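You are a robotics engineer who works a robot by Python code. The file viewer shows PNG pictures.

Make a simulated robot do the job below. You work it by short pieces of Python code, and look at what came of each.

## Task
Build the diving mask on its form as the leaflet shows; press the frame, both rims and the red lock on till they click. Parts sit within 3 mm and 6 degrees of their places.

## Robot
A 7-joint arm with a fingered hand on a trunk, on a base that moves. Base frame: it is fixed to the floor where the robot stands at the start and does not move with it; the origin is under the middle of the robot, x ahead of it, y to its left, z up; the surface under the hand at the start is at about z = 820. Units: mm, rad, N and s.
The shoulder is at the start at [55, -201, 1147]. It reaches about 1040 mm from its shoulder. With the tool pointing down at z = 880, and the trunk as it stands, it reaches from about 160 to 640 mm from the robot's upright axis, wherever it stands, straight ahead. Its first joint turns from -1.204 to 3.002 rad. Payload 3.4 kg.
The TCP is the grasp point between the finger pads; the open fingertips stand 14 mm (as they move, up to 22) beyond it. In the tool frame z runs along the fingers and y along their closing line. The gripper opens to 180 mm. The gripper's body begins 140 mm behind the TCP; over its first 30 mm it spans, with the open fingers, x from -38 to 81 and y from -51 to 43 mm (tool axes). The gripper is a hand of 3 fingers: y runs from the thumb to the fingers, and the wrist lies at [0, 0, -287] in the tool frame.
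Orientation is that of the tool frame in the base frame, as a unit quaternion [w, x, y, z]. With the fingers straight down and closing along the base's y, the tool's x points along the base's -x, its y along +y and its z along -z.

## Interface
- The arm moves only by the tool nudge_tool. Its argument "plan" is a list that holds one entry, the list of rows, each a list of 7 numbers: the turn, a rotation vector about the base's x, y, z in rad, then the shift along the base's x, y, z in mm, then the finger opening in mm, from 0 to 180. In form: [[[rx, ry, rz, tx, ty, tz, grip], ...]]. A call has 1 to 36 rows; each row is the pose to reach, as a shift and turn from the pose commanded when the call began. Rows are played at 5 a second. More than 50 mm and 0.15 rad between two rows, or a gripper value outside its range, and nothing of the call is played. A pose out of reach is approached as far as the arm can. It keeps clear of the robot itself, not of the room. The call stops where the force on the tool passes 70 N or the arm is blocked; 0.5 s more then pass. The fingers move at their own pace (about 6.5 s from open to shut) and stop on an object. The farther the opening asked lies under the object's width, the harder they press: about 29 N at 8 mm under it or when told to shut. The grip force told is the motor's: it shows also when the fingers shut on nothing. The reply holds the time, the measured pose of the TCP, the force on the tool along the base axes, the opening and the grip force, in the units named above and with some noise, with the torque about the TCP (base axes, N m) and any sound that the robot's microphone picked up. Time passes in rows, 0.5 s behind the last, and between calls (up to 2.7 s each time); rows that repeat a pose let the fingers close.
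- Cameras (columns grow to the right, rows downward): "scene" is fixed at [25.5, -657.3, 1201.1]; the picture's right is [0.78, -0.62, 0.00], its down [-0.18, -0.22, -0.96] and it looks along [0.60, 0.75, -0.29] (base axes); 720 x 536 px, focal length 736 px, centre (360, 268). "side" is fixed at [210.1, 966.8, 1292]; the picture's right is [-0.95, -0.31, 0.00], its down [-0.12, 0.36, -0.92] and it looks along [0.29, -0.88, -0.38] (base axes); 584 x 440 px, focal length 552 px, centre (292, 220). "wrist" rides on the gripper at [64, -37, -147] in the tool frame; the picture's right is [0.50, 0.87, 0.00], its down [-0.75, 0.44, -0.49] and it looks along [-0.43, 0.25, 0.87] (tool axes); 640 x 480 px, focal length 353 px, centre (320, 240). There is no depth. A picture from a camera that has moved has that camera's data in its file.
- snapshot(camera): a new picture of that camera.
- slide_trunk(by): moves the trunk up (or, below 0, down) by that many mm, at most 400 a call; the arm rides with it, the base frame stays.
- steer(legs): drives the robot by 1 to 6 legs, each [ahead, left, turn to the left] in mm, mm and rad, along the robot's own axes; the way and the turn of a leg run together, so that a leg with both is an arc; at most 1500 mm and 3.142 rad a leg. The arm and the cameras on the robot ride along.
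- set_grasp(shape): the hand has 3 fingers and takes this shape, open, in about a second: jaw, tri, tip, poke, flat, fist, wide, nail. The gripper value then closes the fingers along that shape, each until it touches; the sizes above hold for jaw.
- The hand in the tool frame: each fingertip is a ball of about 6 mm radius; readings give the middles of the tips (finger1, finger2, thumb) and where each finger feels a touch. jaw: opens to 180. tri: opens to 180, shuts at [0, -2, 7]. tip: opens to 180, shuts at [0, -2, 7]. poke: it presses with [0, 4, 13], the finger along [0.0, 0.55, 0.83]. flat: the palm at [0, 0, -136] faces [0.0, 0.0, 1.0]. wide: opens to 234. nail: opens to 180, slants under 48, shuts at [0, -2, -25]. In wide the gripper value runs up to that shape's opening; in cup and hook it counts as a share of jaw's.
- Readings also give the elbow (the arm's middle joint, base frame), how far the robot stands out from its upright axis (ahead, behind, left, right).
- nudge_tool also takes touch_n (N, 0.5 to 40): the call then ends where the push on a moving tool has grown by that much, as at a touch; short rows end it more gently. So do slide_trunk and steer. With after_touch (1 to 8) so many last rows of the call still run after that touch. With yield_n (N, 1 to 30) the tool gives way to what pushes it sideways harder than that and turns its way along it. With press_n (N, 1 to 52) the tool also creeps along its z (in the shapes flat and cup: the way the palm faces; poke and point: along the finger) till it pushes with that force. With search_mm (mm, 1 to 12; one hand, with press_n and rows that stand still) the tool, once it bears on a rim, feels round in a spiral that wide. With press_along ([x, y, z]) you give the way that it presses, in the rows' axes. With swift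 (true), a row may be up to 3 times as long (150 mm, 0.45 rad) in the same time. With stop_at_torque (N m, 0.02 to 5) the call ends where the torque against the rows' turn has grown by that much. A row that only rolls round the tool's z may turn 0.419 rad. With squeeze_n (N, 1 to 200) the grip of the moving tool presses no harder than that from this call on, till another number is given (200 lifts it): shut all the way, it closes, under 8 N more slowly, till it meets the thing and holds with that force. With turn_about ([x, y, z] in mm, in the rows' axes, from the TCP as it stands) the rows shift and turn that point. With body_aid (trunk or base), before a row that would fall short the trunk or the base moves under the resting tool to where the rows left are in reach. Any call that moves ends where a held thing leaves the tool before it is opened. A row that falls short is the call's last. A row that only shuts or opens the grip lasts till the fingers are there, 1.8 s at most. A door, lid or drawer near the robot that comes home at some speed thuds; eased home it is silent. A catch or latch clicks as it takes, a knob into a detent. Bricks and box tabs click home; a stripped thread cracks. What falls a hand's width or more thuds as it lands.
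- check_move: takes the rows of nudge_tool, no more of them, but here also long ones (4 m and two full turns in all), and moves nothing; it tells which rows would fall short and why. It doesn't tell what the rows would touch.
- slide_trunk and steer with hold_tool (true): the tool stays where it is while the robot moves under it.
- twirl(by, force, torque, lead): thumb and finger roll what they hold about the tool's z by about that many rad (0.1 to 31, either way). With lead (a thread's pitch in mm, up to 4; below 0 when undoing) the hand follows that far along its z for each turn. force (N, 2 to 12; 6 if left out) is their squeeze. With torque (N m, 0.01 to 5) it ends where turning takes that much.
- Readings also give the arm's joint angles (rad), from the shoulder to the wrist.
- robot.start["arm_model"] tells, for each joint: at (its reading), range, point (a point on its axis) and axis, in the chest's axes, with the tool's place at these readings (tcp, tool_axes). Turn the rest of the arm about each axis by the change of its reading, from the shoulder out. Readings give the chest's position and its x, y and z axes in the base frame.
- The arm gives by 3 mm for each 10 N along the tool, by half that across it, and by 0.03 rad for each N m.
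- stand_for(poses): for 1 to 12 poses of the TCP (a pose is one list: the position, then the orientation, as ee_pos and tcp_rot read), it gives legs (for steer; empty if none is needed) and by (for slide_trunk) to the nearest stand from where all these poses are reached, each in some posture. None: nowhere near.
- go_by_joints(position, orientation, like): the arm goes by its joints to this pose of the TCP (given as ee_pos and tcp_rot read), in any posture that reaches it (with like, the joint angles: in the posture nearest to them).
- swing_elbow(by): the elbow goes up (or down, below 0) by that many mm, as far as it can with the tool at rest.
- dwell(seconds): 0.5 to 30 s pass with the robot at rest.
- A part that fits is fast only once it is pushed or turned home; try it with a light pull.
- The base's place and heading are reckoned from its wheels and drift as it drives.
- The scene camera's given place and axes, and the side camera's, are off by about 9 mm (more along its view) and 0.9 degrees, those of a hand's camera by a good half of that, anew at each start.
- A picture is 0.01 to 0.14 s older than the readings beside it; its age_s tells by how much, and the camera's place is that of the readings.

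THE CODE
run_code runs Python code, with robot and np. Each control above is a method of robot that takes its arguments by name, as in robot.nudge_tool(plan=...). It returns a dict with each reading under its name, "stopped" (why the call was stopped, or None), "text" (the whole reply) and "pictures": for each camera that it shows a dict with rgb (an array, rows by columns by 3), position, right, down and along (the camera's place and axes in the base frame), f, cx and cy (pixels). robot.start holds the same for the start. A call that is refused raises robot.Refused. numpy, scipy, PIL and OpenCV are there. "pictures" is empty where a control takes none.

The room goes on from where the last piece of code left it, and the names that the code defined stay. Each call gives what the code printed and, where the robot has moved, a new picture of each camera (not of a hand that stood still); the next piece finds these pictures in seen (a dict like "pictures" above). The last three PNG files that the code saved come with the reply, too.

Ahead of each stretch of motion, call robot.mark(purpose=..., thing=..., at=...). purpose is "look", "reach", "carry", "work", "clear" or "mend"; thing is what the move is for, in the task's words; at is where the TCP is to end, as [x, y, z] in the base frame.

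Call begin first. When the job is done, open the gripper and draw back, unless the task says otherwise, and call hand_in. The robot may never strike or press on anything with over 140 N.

Request:
begin()

```text
The code runs in /workdir/runs/start0.
clock: 0.0
ee_pos: [518.6, 85.0, 1159.0]
tcp_rot: [-0.001, 0.0, 1.0, 0.001]
wrist_force: [-0.6, 0.1, 0.2]
wrist_torque: [0.0, 0.0, 0.06]
finger_gap: 179.9
gripper_force: 0.0
shape: jaw
fingertips: [[83.1, 47.8, 7.1], [-82.8, 48.4, 7.0], [-0.4, -95.7, 6.3]]
joint angles: [2.03, 0.148, -1.161, 1.56, 1.936, -2.011, -0.007]
elbow: [413.2, -229.9, 1287.0]
trunk travel left (down, up): [-255.0, 288.0]
robot x, y, heading: [-0.2, 4.1, 0.002]
stands out: [609.0, 256.0, 238.0, 305.0]
chest position: [40.8, -2.6, 1147.9]
chest axes: [[0.9926, 0.0002, -0.1218], [0.0, 1.0, 0.0019], [0.1218, -0.0019, 0.9926]]
at 0 s; pictures: scene, wrist, side
```

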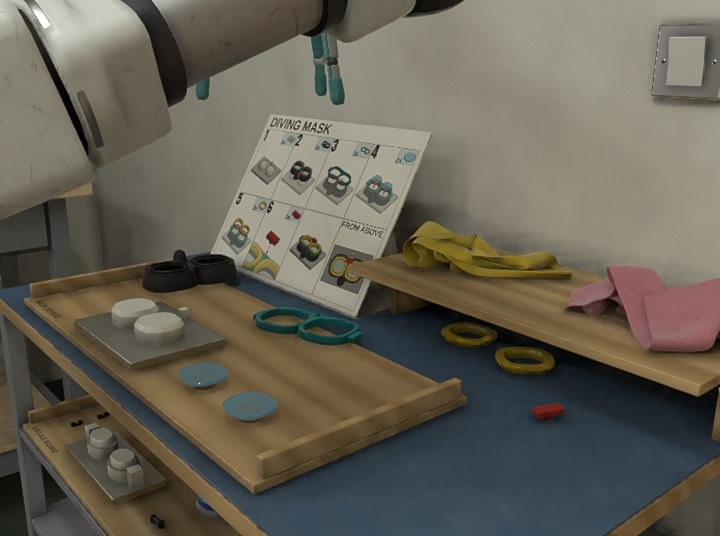

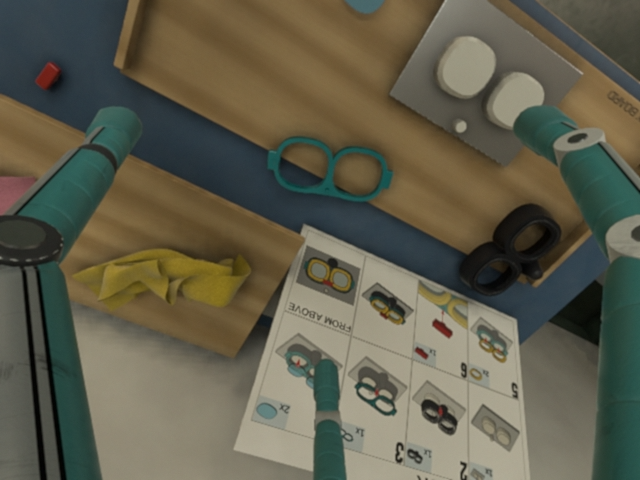

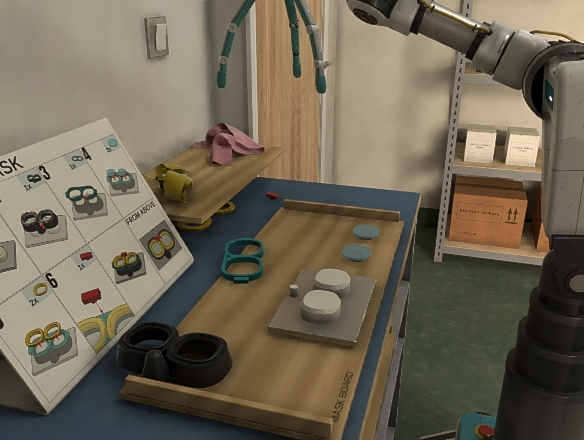

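```python
from PIL import Image
import cv2, os
print(os.getcwd())
print(robot.start.keys())
P=robot.start['pictures']
for k,v in P.items():
    print(k,{a:(b if a!='rgb' else b.shape) for a,b in v.items()})
print(robot.start['arm_model'])
def crop(p,box,s,name):
    im=Image.fromarray(p['rgb'] if isinstance(p,dict) else p).crop(box)
    im=im.resize((int(im.width*s),int(im.height*s)),Image.LANCZOS); im.save(name)
crop(P['scene'],(200,100,440,330),5,'a.png')
crop(P['side'],(0,110,240,420),4,'b.png')
im=Image.fromarray(P['wrist']['rgb']).crop((220,210,550,480)).rotate(180); im.resize((1320,1080),Image.LANCZOS).save('c.png')
```

```text
/workdir/runs/start0
dict_keys(['stopped', 'text', 'clock', 'ee_pos', 'tcp_rot', 'wrist_force', 'wrist_torque', 'finger_gap', 'gripper_force', 'shape', 'fingertips', 'joint angles', 'elbow', 'trunk travel left (down, up)', 'robot x, y, heading', 'stands out', 'chest position', 'chest axes', 'pictures', 'arm_model'])
scene {'position': array([  25.5, -657.3, 1201.1]), 'right': array([ 0.7819, -0.6234,  0.    ]), 'down': array([-0.1778, -0.223 , -0.9585]), 'along': array([ 0.5975,  0.7494, -0.2852]), 'f': 736.3, 'cx': 360.0, 'cy': 268.0, 'age_s': 0.113, 'rgb': (536, 720, 3)}
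wrist {'position': array([ 453.5,   47.4, 1306.3]), 'right': array([-0.5004,  0.8658,  0.0023]), 'down': array([0.754 , 0.4345, 0.4927]), 'along': array([ 0.4256,  0.2482, -0.8702]), 'f': 352.7, 'cx': 320.0, 'cy': 240.0, 'age_s': 0.103, 'rgb': (480, 640, 3)}
side {'position': array([ 210.1,  966.8, 1292. ]), 'right': array([-0.951 , -0.3092,  0.    ]), 'down': array([-0.1182,  0.3635, -0.9241]), 'along': array([ 0.2857, -0.8788, -0.3822]), 'f': 551.7, 'cx': 292.0, 'cy': 220.0, 'age_s': 0.108, 'rgb': (440, 584, 3)}
{'at': [2.02964, 0.1487, -1.16117, 1.56015, 1.93627, -2.00992, -0.00716], 'range': [[-1.15192, 2.96706], [-0.40143, 2.56563], [-2.56563, 2.56563], [0.03491, 2.51327], [-2.86234, 2.86234], [-2.00713, 2.00713], [-3.00197, 3.00197]], 'point': [[15.5, -123.8, 0.4], [15.5, -198.8, 0.6], [117.6, -215.8, 51.6], [354.2, -226.4, 183.9], [377.3, -128.4, 245.7], [432.0, 90.1, 355.4], [438.8, 89.9, 300.8]], 'axis': [[-0.0002, -1.0, 0.0019], [0.4463, -0.0018, -0.8949], [0.885, -0.1475, 0.4417], [-0.4623, -0.3923, 0.7952], [-0.0465, 0.9063, 0.42], [0.9922, -0.0066, 0.1241], [0.1241, -0.0028, -0.9923]], 'slides': [False, False, False, False, False, False, False], 'tcp': [467.6, 89.3, 70.4], 'tool_axes': [[-0.9923, -0.0006, -0.1241], [-0.0002, 1.0, -0.0029], [0.1241, -0.0028, -0.9923]]}
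at 0 s; pictures: a.png, b.png, c.png
```

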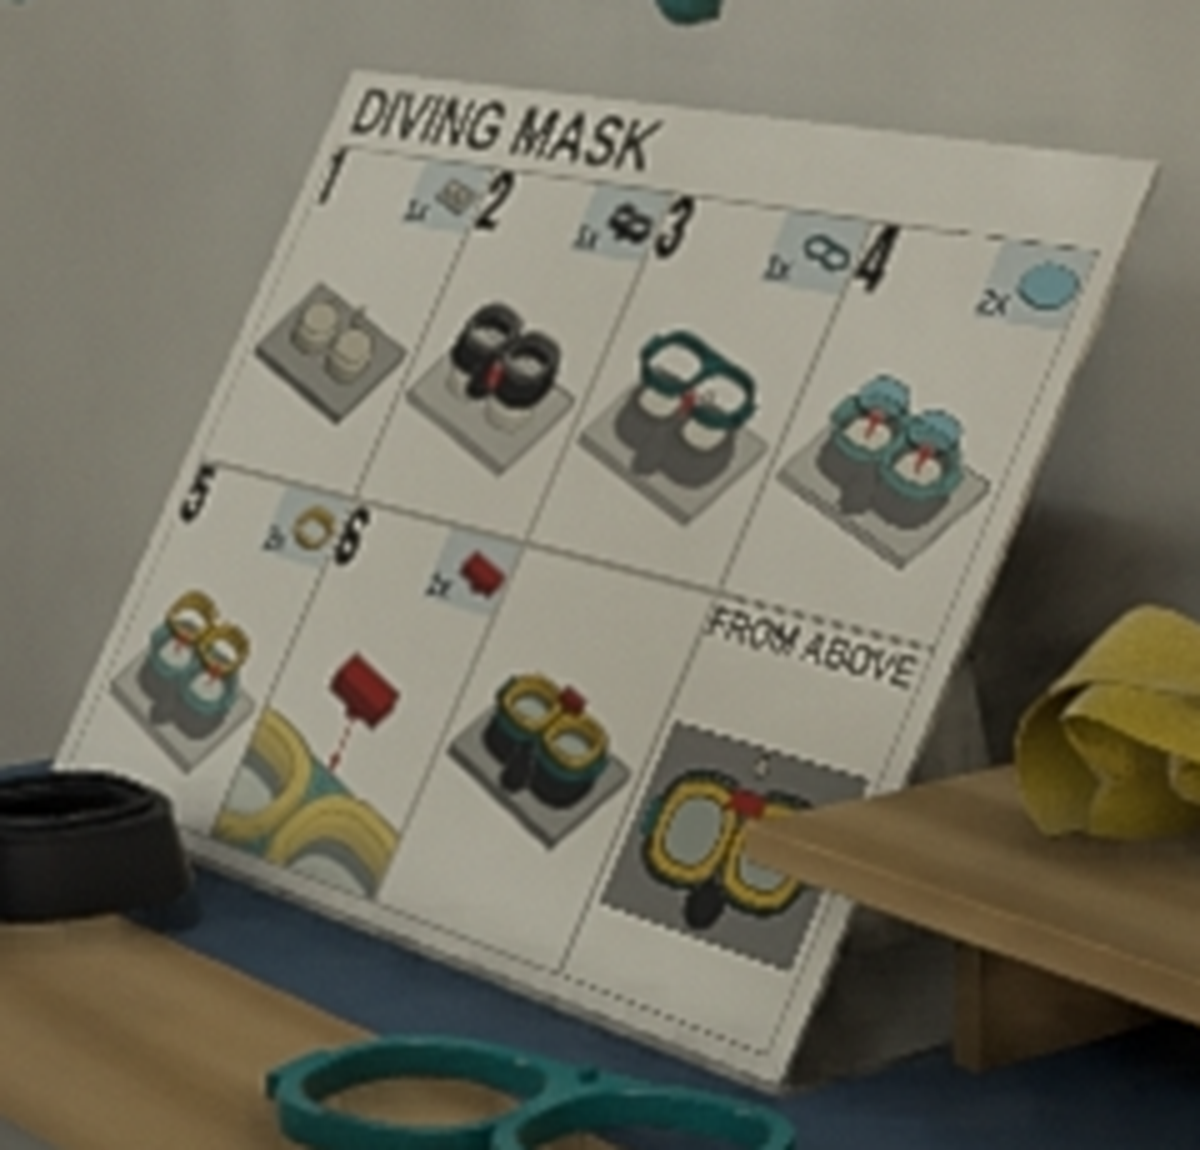

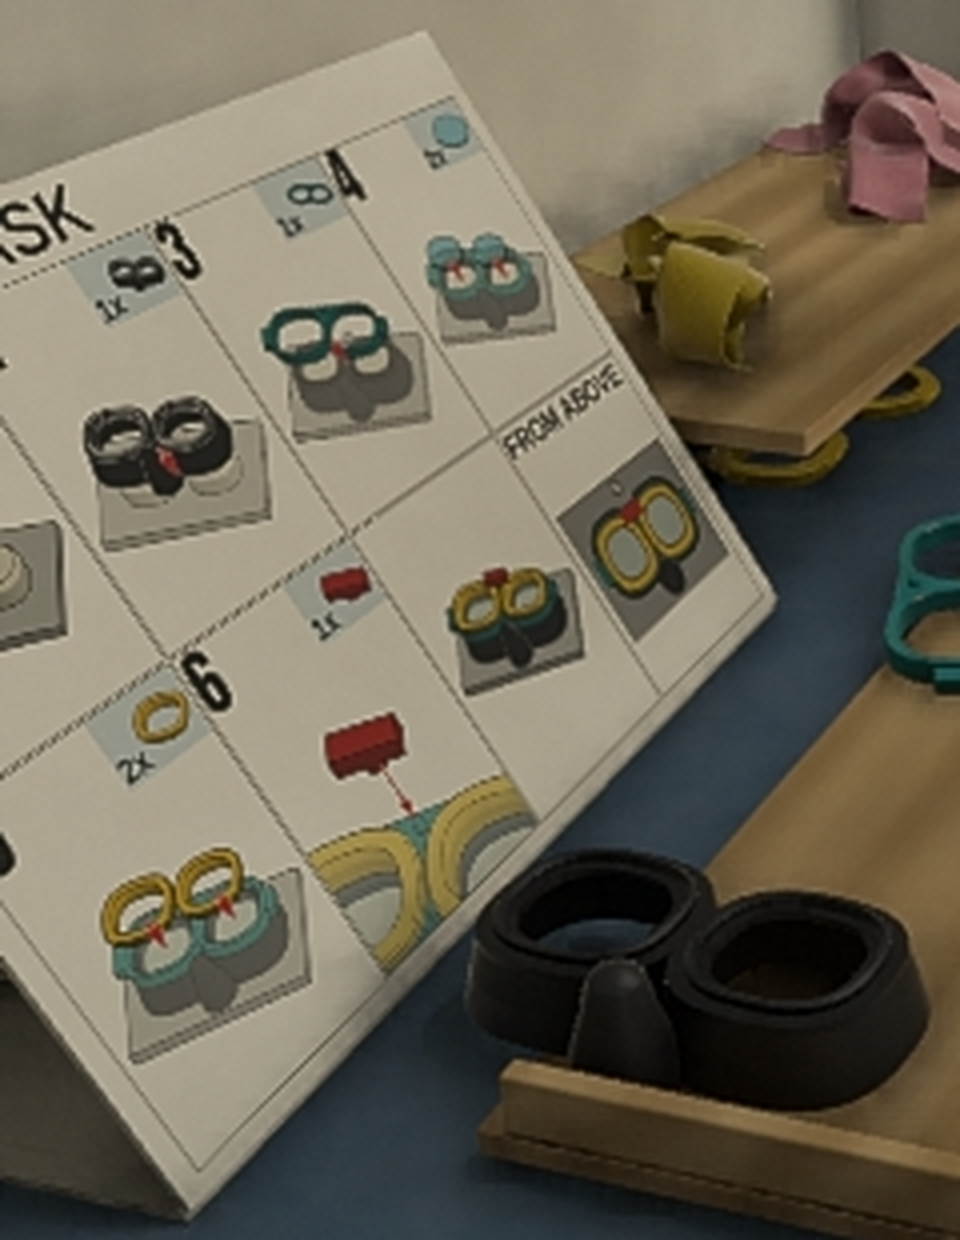

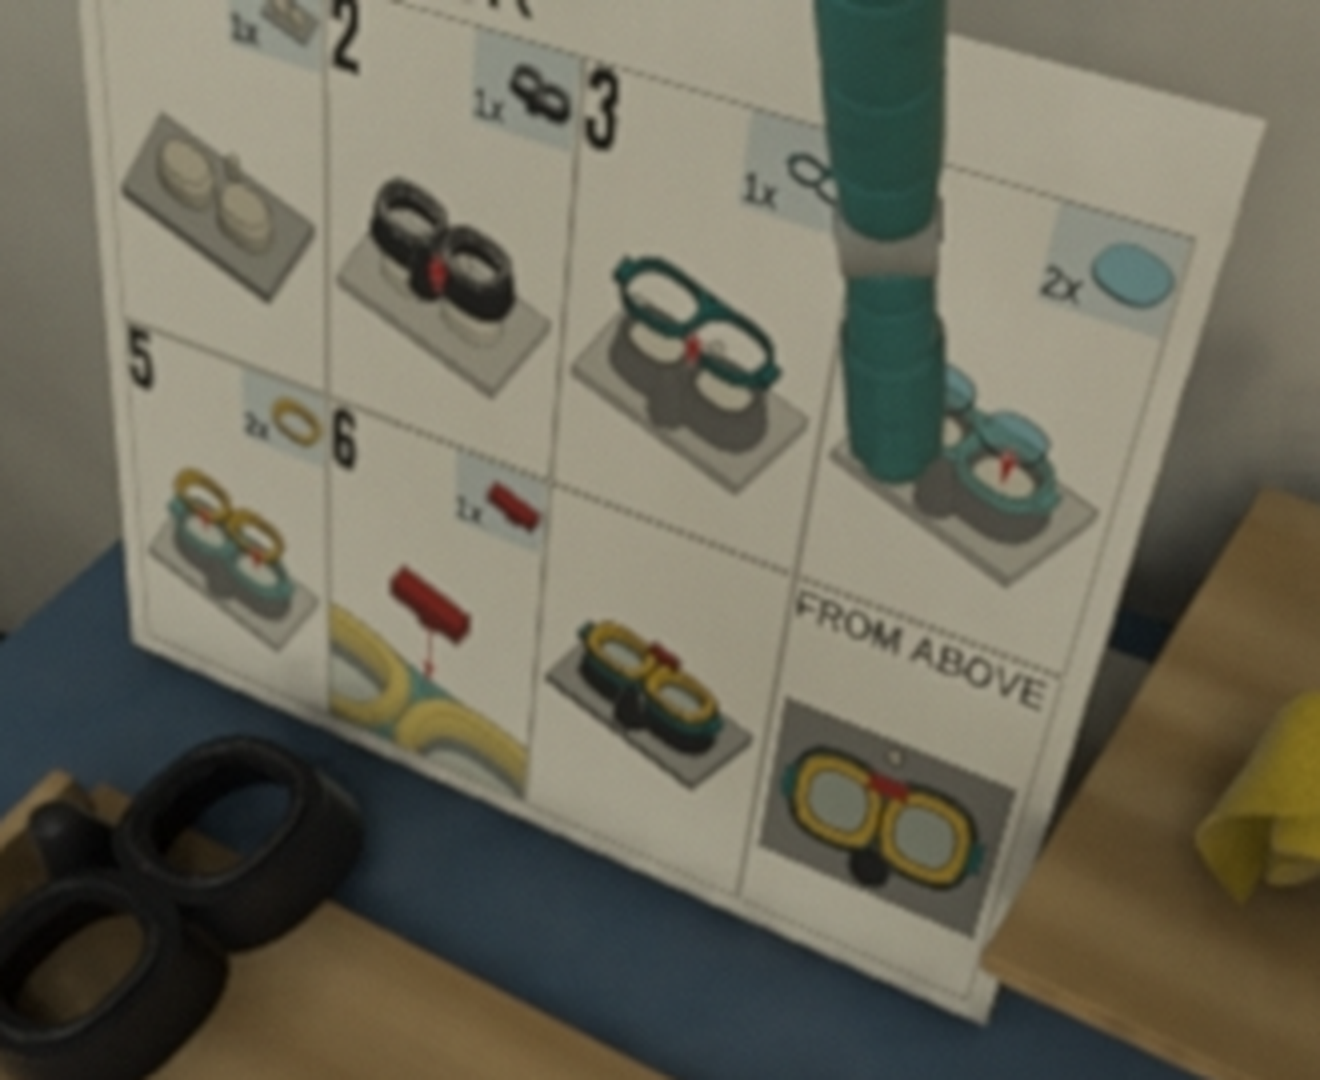

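```python
def snap(cam,n=8):
    L=[robot.snapshot(camera=cam)['pictures'][cam] for i in range(n)]
    p=dict(L[-1]); p['rgb']=np.clip(np.mean([l['rgb'].astype(float) for l in L],0)+.5,0,255).astype(np.uint8)
    for k in ['position','right','down','along']: p[k]=np.mean([l[k] for l in L],0)
    return p
r=robot.snapshot(camera='scene'); print(r['text'])
r=robot.snapshot(camera='scene'); print(r['text'])
```

```text
taken
taken
at 0 s; pictures: none, as the robot has not moved
```

```python
S0={c:snap(c,12) for c in ['scene','side','wrist']}
def gam(a,g=0.7): return (255*(a/255.)**g).astype(np.uint8)
def cropg(p,box,s,name,g=0.75,grid=20):
    a=gam(p['rgb'] if isinstance(p,dict) else p,g)
    im=Image.fromarray(a).crop(box)
    im=np.array(im.resize((int(im.width*s),int(im.height*s)),Image.BICUBIC))
    if grid:
        for x in range((box[0]//grid+1)*grid,box[2],grid):
            X=int((x-box[0])*s); cv2.line(im,(X,0),(X,8),(255,255,0),1); cv2.putText(im,str(x),(X-12,20),0,0.4,(255,255,0),1)
        for y in range((box[1]//grid+1)*grid,box[3],grid):
            Y=int((y-box[1])*s); cv2.line(im,(0,Y),(8,Y),(255,255,0),1); cv2.putText(im,str(y),(10,Y+4),0,0.4,(255,255,0),1)
    Image.fromarray(im).save(name)
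cropg(S0['scene'],(60,230,380,440),4,'a.png')
cropg(S0['side'],(100,180,420,420),4,'b.png')
cropg(S0['wrist'],(250,0,600,310),3.5,'c.png')
```

```text
at 0 s; pictures: a.png, b.png, c.png
```

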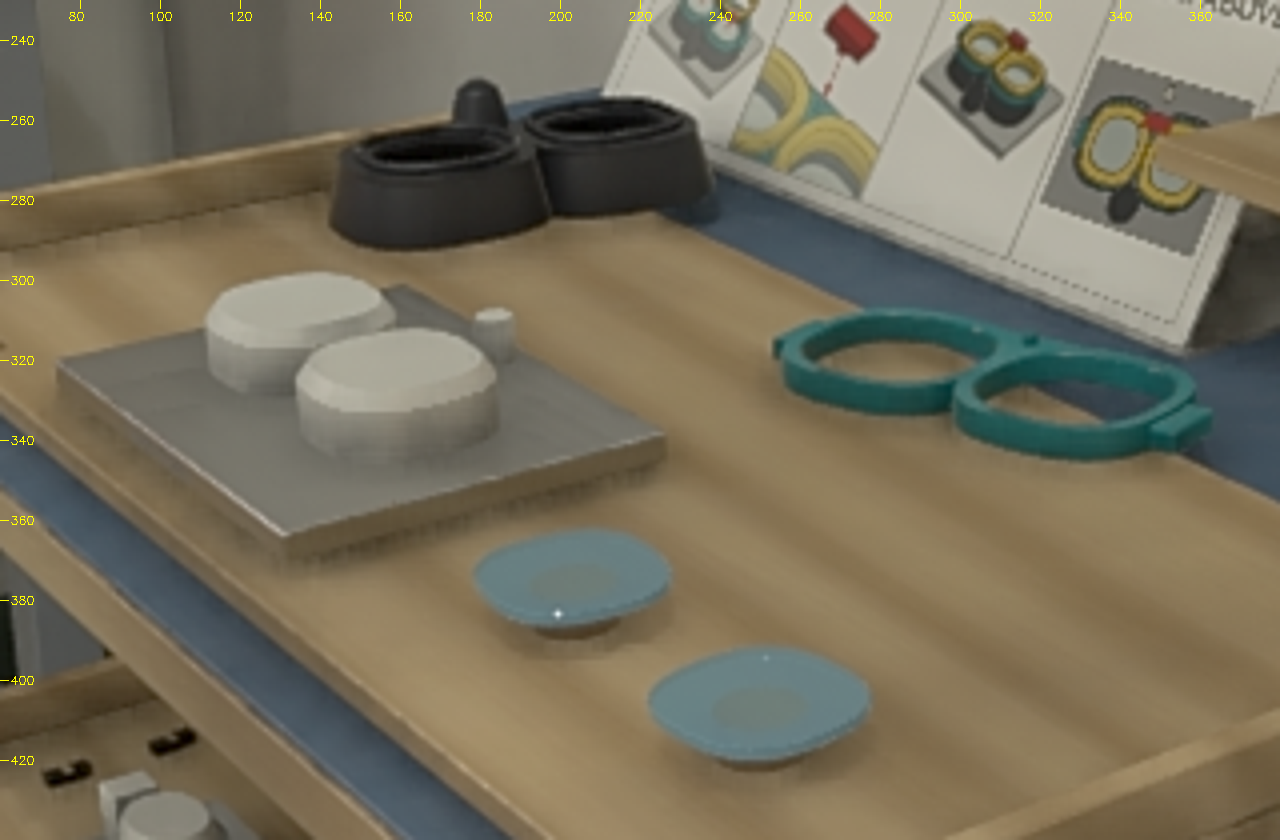

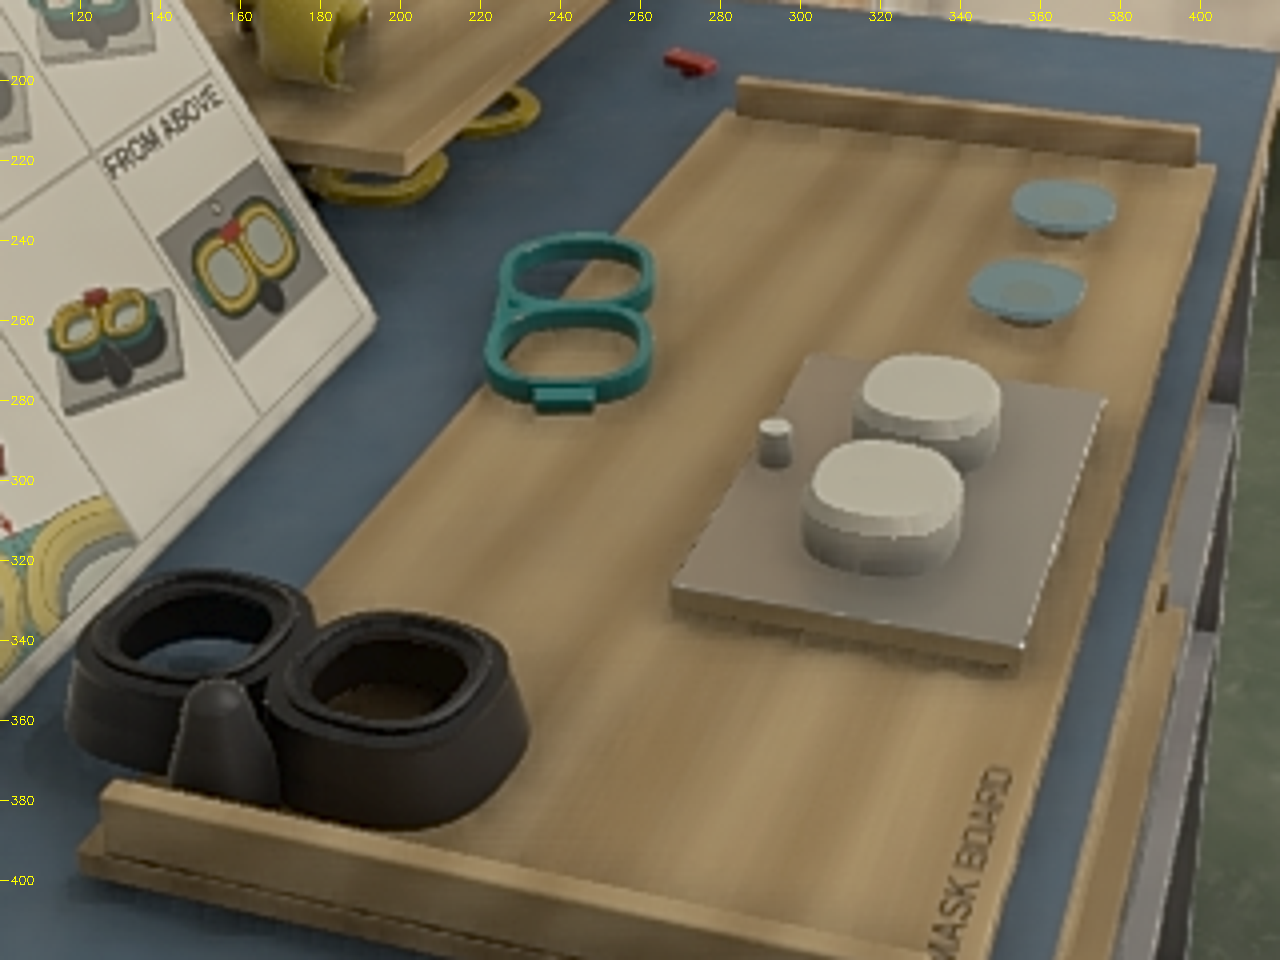

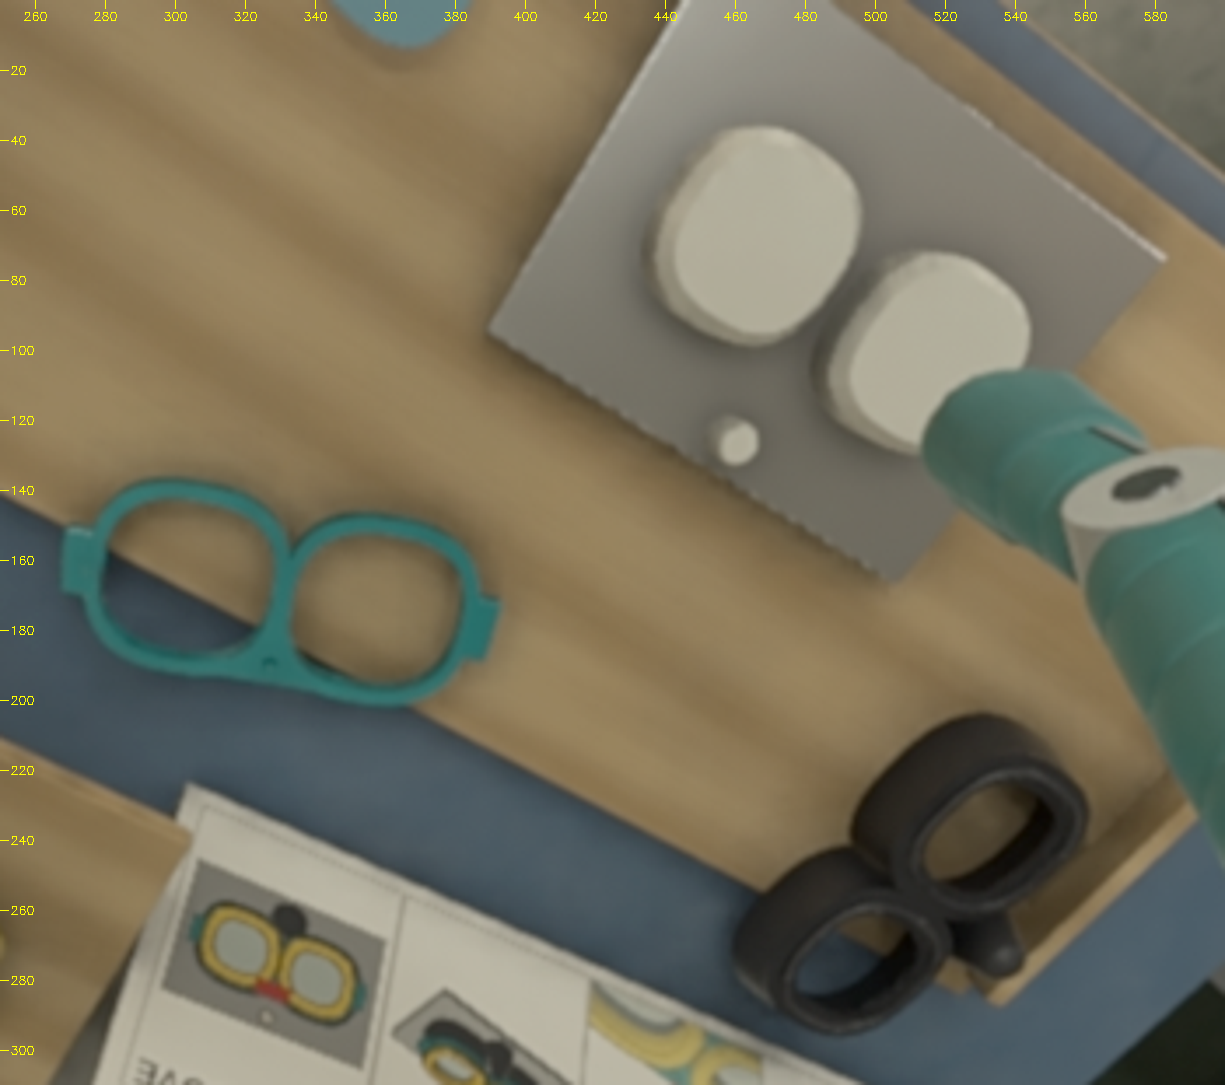

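```python
cropg(S0['scene'],(340,220,720,460),3.5,'a.png')
cropg(S0['side'],(130,120,330,260),6,'b.png')
cropg(S0['wrist'],(0,0,330,380),3,'c.png')
```

```text
at 0 s; pictures: a.png, b.png, c.png
```

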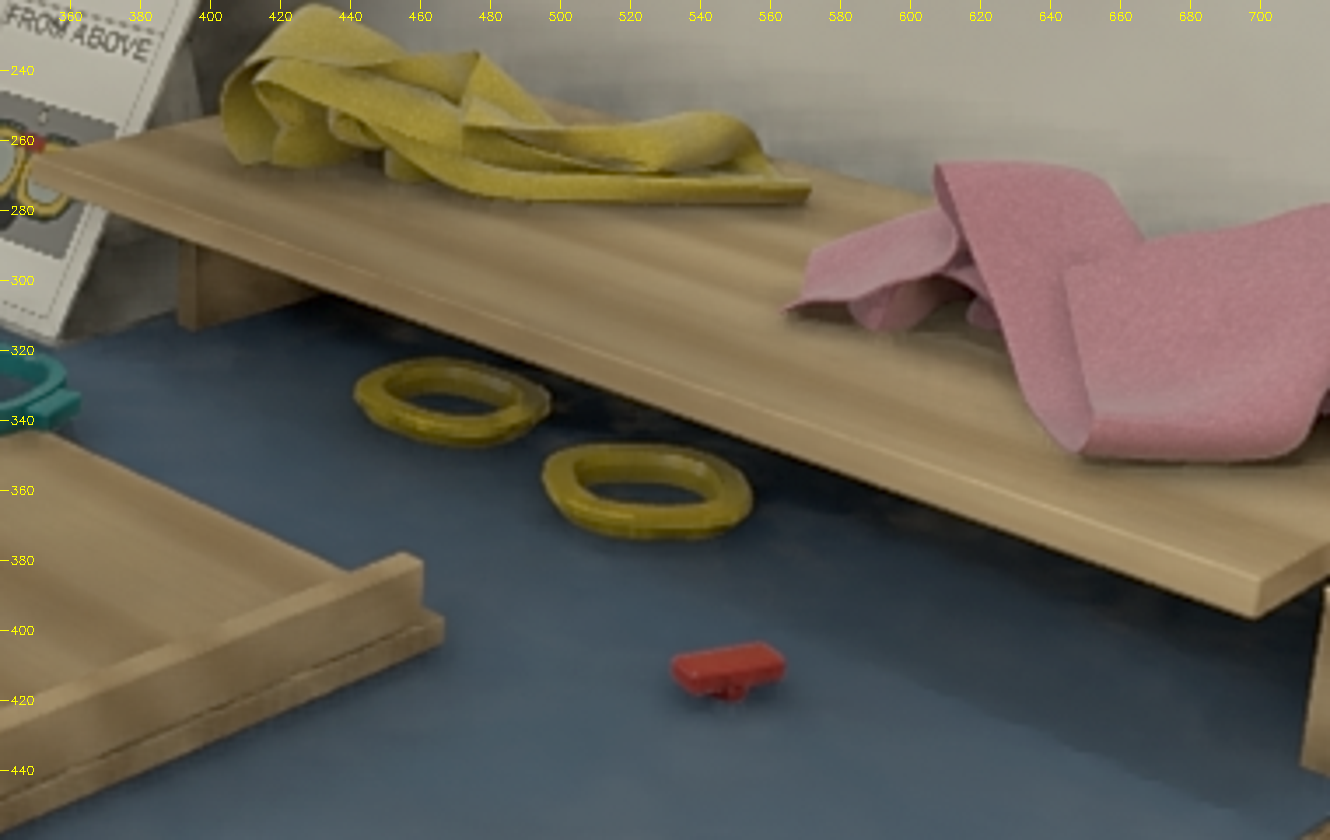

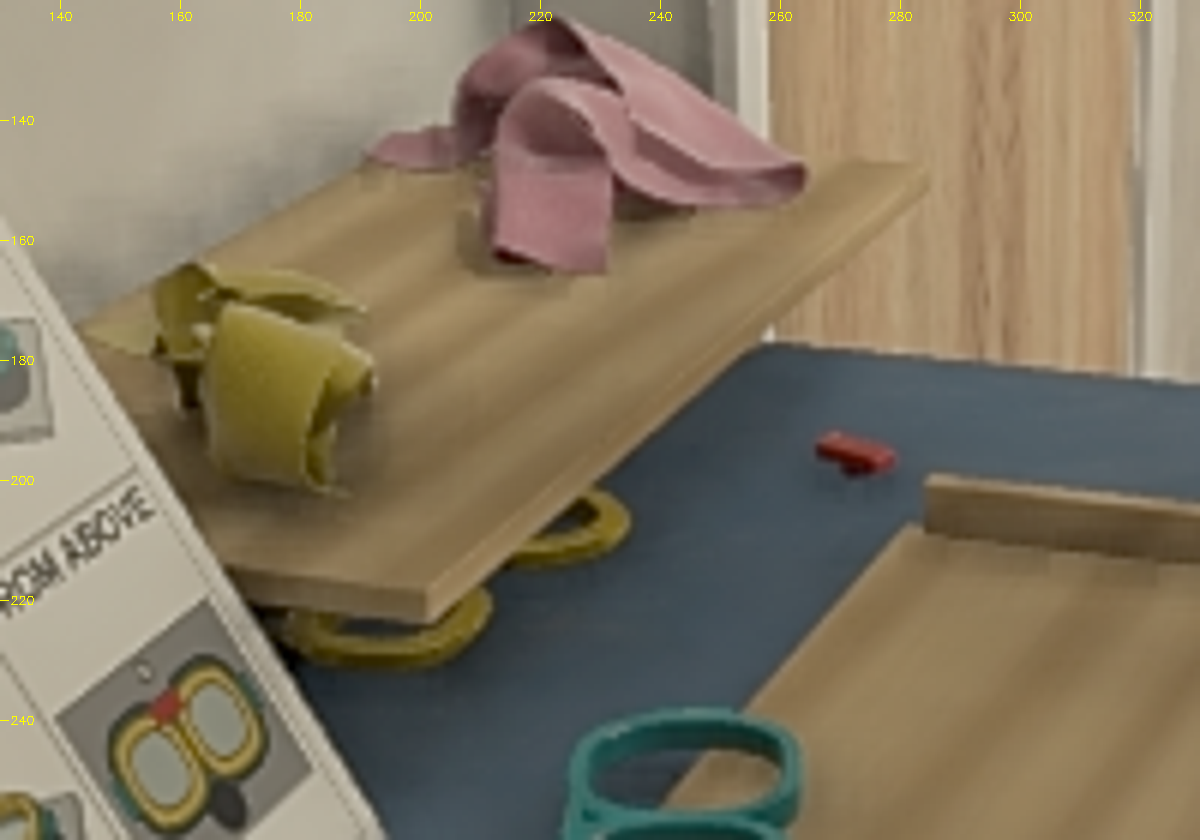

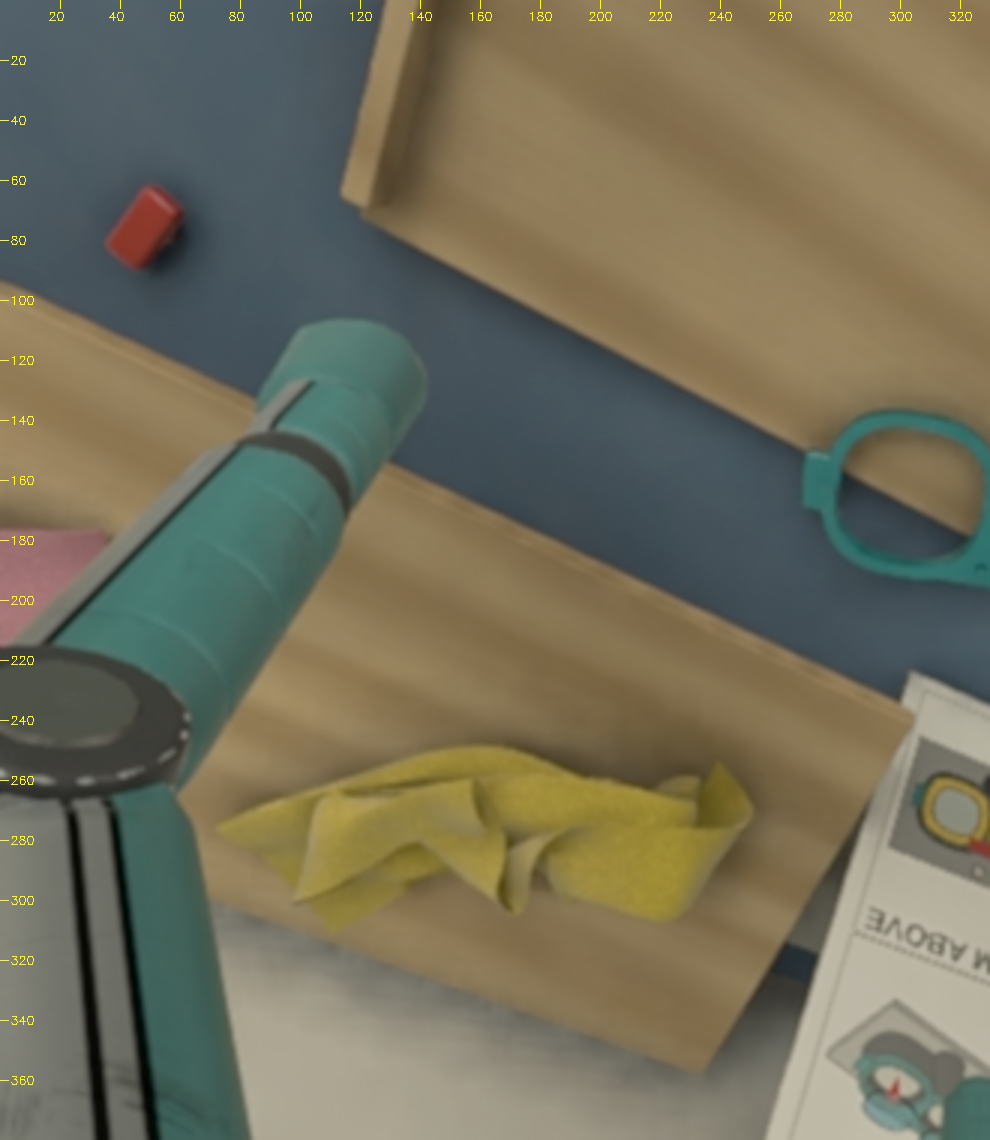

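```python
from scipy.spatial.transform import Rotation as Rot
from scipy.optimize import least_squares
np.set_printoptions(precision=2,suppress=True,linewidth=160)
def Rm(p): return np.array([p['right'],p['down'],p['along']],float)
def proj(p,X):
    q=(np.asarray(X,float)-p['position'])@Rm(p).T
    return np.stack([p['cx']+p['f']*q[...,0]/q[...,2],p['cy']+p['f']*q[...,1]/q[...,2]],-1)
def ray(p,uv):
    uv=np.asarray(uv,float)
    d=np.stack([(uv[...,0]-p['cx'])/p['f'],(uv[...,1]-p['cy'])/p['f'],np.ones(uv.shape[:-1])],-1)@Rm(p)
    return d/np.linalg.norm(d,axis=-1,keepdims=True)
def onz(p,uv,z):
    d=ray(p,uv); return p['position']+d*((z-p['position'][2])/d[...,2])[...,None]
def tri(obs):
    A=np.zeros((3,3));b=np.zeros(3)
    for p,uv in obs:
        d=ray(p,uv);M=np.eye(3)-np.outer(d,d);A+=M;b+=M@p['position']
    return np.linalg.solve(A,b)
sa=lambda X,Y:(60+X/4,230+Y/4); sb=lambda X,Y:(100+X/4,180+Y/4); sc=lambda X,Y:(250+X/3.5,Y/3.5)
ta=lambda X,Y:(340+X/3.5,220+Y/3.5); tb=lambda X,Y:(130+X/6,120+Y/6); tc=lambda X,Y:(X/3,Y/3)
C={
'pl_nr':dict(scene=sa(286,538),side=sb(1107,399)),
'pl_nl':dict(scene=sa(58,361),side=sb(1021,648),wrist=sc(1166,259)),
'pl_fr':dict(scene=sa(665,434),side=sb(810,354),wrist=sc(489,329)),
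'pl_fl':dict(scene=sa(403,285),side=sb(672,587),wrist=sc(896,585)),
'peg':dict(scene=sa(494,315),side=sb(775,426),wrist=sc(738,443)),
'bossR':dict(scene=sa(397,357),side=sb(928,381),wrist=sc(766,234)),
'hole':dict(scene=sa(1031,341),wrist=sc(269,664)),
'leafBR':dict(scene=sa(1186,349),side=sb(377,320),wrist=sc(188,784)),
'leafTR':dict(scene=(200+1160/5,100+161/5),side=(427/4,110+31/4),wrist=(550-1266/4,480-121/4)),
'shelfL':dict(scene=ta(30,157),side=tb(427,592),wrist=tc(914,719)),
'shelfR':dict(scene=ta(1257,582),side=tb(928,163)),
'railR':dict(scene=ta(422,560),side=tb(930,474),wrist=tc(341,194)),
'lock':dict(scene=ta(728,664),side=tb(856,450),wrist=tc(143,227)),
'lens1':dict(scene=sa(573,577),side=sb(1027,289)),
'lens2':dict(scene=sa(760,703),side=sb(1064,205)),
'rim1':dict(scene=ta(453,398),side=tb(385,622)),
'rim2':dict(scene=ta(647,488),side=tb(530,530)),
'nose':dict(scene=sa(478,85),side=sb(218,690),wrist=sc(1007,958)),
}
for k,o in C.items():
    X=tri([(S0[c],uv) for c,uv in o.items()])
    print(k,X,[ (c,proj(S0[c],X)-uv) for c,uv in o.items()])
```

```text
pl_nr [322.37 145.62 842.42] [('scene', array([ 4.26, -2.97])), ('side', array([2.96, 2.06]))]
pl_nl [321.09 336.96 843.62] [('scene', array([ 5.92, -3.07])), ('side', array([1.79, 3.63])), ('wrist', array([ 3.32, -4.38]))]
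pl_fr [454.69 150.63 842.92] [('scene', array([ 5.38, -4.18])), ('side', array([0.87, 2.94])), ('wrist', array([ 2.34, -3.97]))]
pl_fl [449.48 339.77 843.96] [('scene', array([ 5.51, -3.47])), ('side', array([0.43, 3.37])), ('wrist', array([ 3.39, -4.5 ]))]
peg [440.77 244.49 860.36] [('scene', array([ 5.26, -3.49])), ('side', array([0.78, 3.01])), ('wrist', array([ 2.97, -4.  ]))]
bossR [388.   205.03 868.61] [('scene', array([ 5.36, -3.63])), ('side', array([1.5 , 3.12])), ('wrist', array([ 2.47, -3.64]))]
hole [601.62 151.99 836.66] [('scene', array([ 4.52, -0.89])), ('wrist', array([ 4.02, -2.35]))]
leafBR [668.77 147.9  825.76] [('scene', array([ 4.18, -4.98])), ('side', array([-0.37,  2.34])), ('wrist', array([ 1.9, -4.3]))]
leafTR [ 816.25  155.46 1087.52] [('scene', array([ 1.78, -4.98])), ('side', array([-1.02,  0.64])), ('wrist', array([ 2.53, -7.88]))]
shelfL [650.17 143.18 910.24] [('scene', array([ 4.04, -4.38])), ('side', array([0.03, 2.1 ])), ('wrist', array([ 2.54, -3.75]))]
shelfR [ 661.04 -367.85  908.86] [('scene', array([ 3.55, -7.22])), ('side', array([1.17, 2.59]))]
railR [ 586.92 -142.85  853.98] [('scene', array([ 5.63, -5.88])), ('side', array([0.27, 1.97])), ('wrist', array([ 2.92, -3.93]))]
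lock [ 645.42 -219.28  830.53] [('scene', array([ 5.75, -6.88])), ('side', array([-0.08,  1.93])), ('wrist', array([ 2.97, -4.48]))]
lens1 [374.14  61.53 846.18] [('scene', array([ 4.39, -3.9 ])), ('side', array([2.75, 2.35]))]
lens2 [376.56 -39.2  845.91] [('scene', array([ 4.6 , -4.43])), ('side', array([2.47, 2.2 ]))]
rim1 [743.82  -5.55 826.69] [('scene', array([ 2.23, -4.03])), ('side', array([1.49, 2.6 ]))]
rim2 [ 735.88 -109.28  825.09] [('scene', array([ 2.2, -4. ])), ('side', array([1.24, 2.21]))]
nose [546.93 479.29 874.95] [('scene', array([ 4.18, -2.92])), ('side', array([0.73, 3.29])), ('wrist', array([ 2.54, -2.94]))]
at 0 s; pictures: none, as the robot has not moved
```

```python
cropg(S0['scene'],(180,20,360,120),7,'a.png',grid=10)
cropg(S0['side'],(200,0,350,110),8,'b.png',grid=10)
cropg(S0['wrist'],(0,0,640,480),2,'c.png')
def Rq(q): return Rot.from_quat([q[1],q[2],q[3],q[0]])
def qof(R): 
    q=R.as_quat(); return [q[3],q[0],q[1],q[2]]
st=robot.start
tipsW=np.array(st['ee_pos'])+Rq(st['tcp_rot']).apply(st['fingertips'])
print(tipsW)
for c in S0: print(c,proj(S0[c],tipsW))
print(S0['wrist']['position'],P['wrist']['position'], st['tcp_rot'], st['ee_pos'])
r=robot.snapshot(camera='wrist'); print(r.keys())
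```

```text
[[ 435.49  132.81 1152.16]
 [ 601.39  133.41 1151.93]
 [ 518.99  -10.69 1152.51]]
scene [[211.2   93.07]
 [326.97  88.63]
 [344.    95.95]]
side [[320.23  89.93]
 [221.68  84.95]
 [296.68  75.03]]
wrist [[517.32 114.81]
 [320.18 357.48]
 [120.25 116.35]]
[ 453.5   47.4 1306.3] [ 453.5   47.4 1306.3] [-0.001, 0.0, 1.0, 0.001] [518.6, 85.0, 1159.0]
dict_keys(['stopped', 'text', 'taken', 'pictures'])
at 0 s; pictures: a.png, b.png, c.png
```

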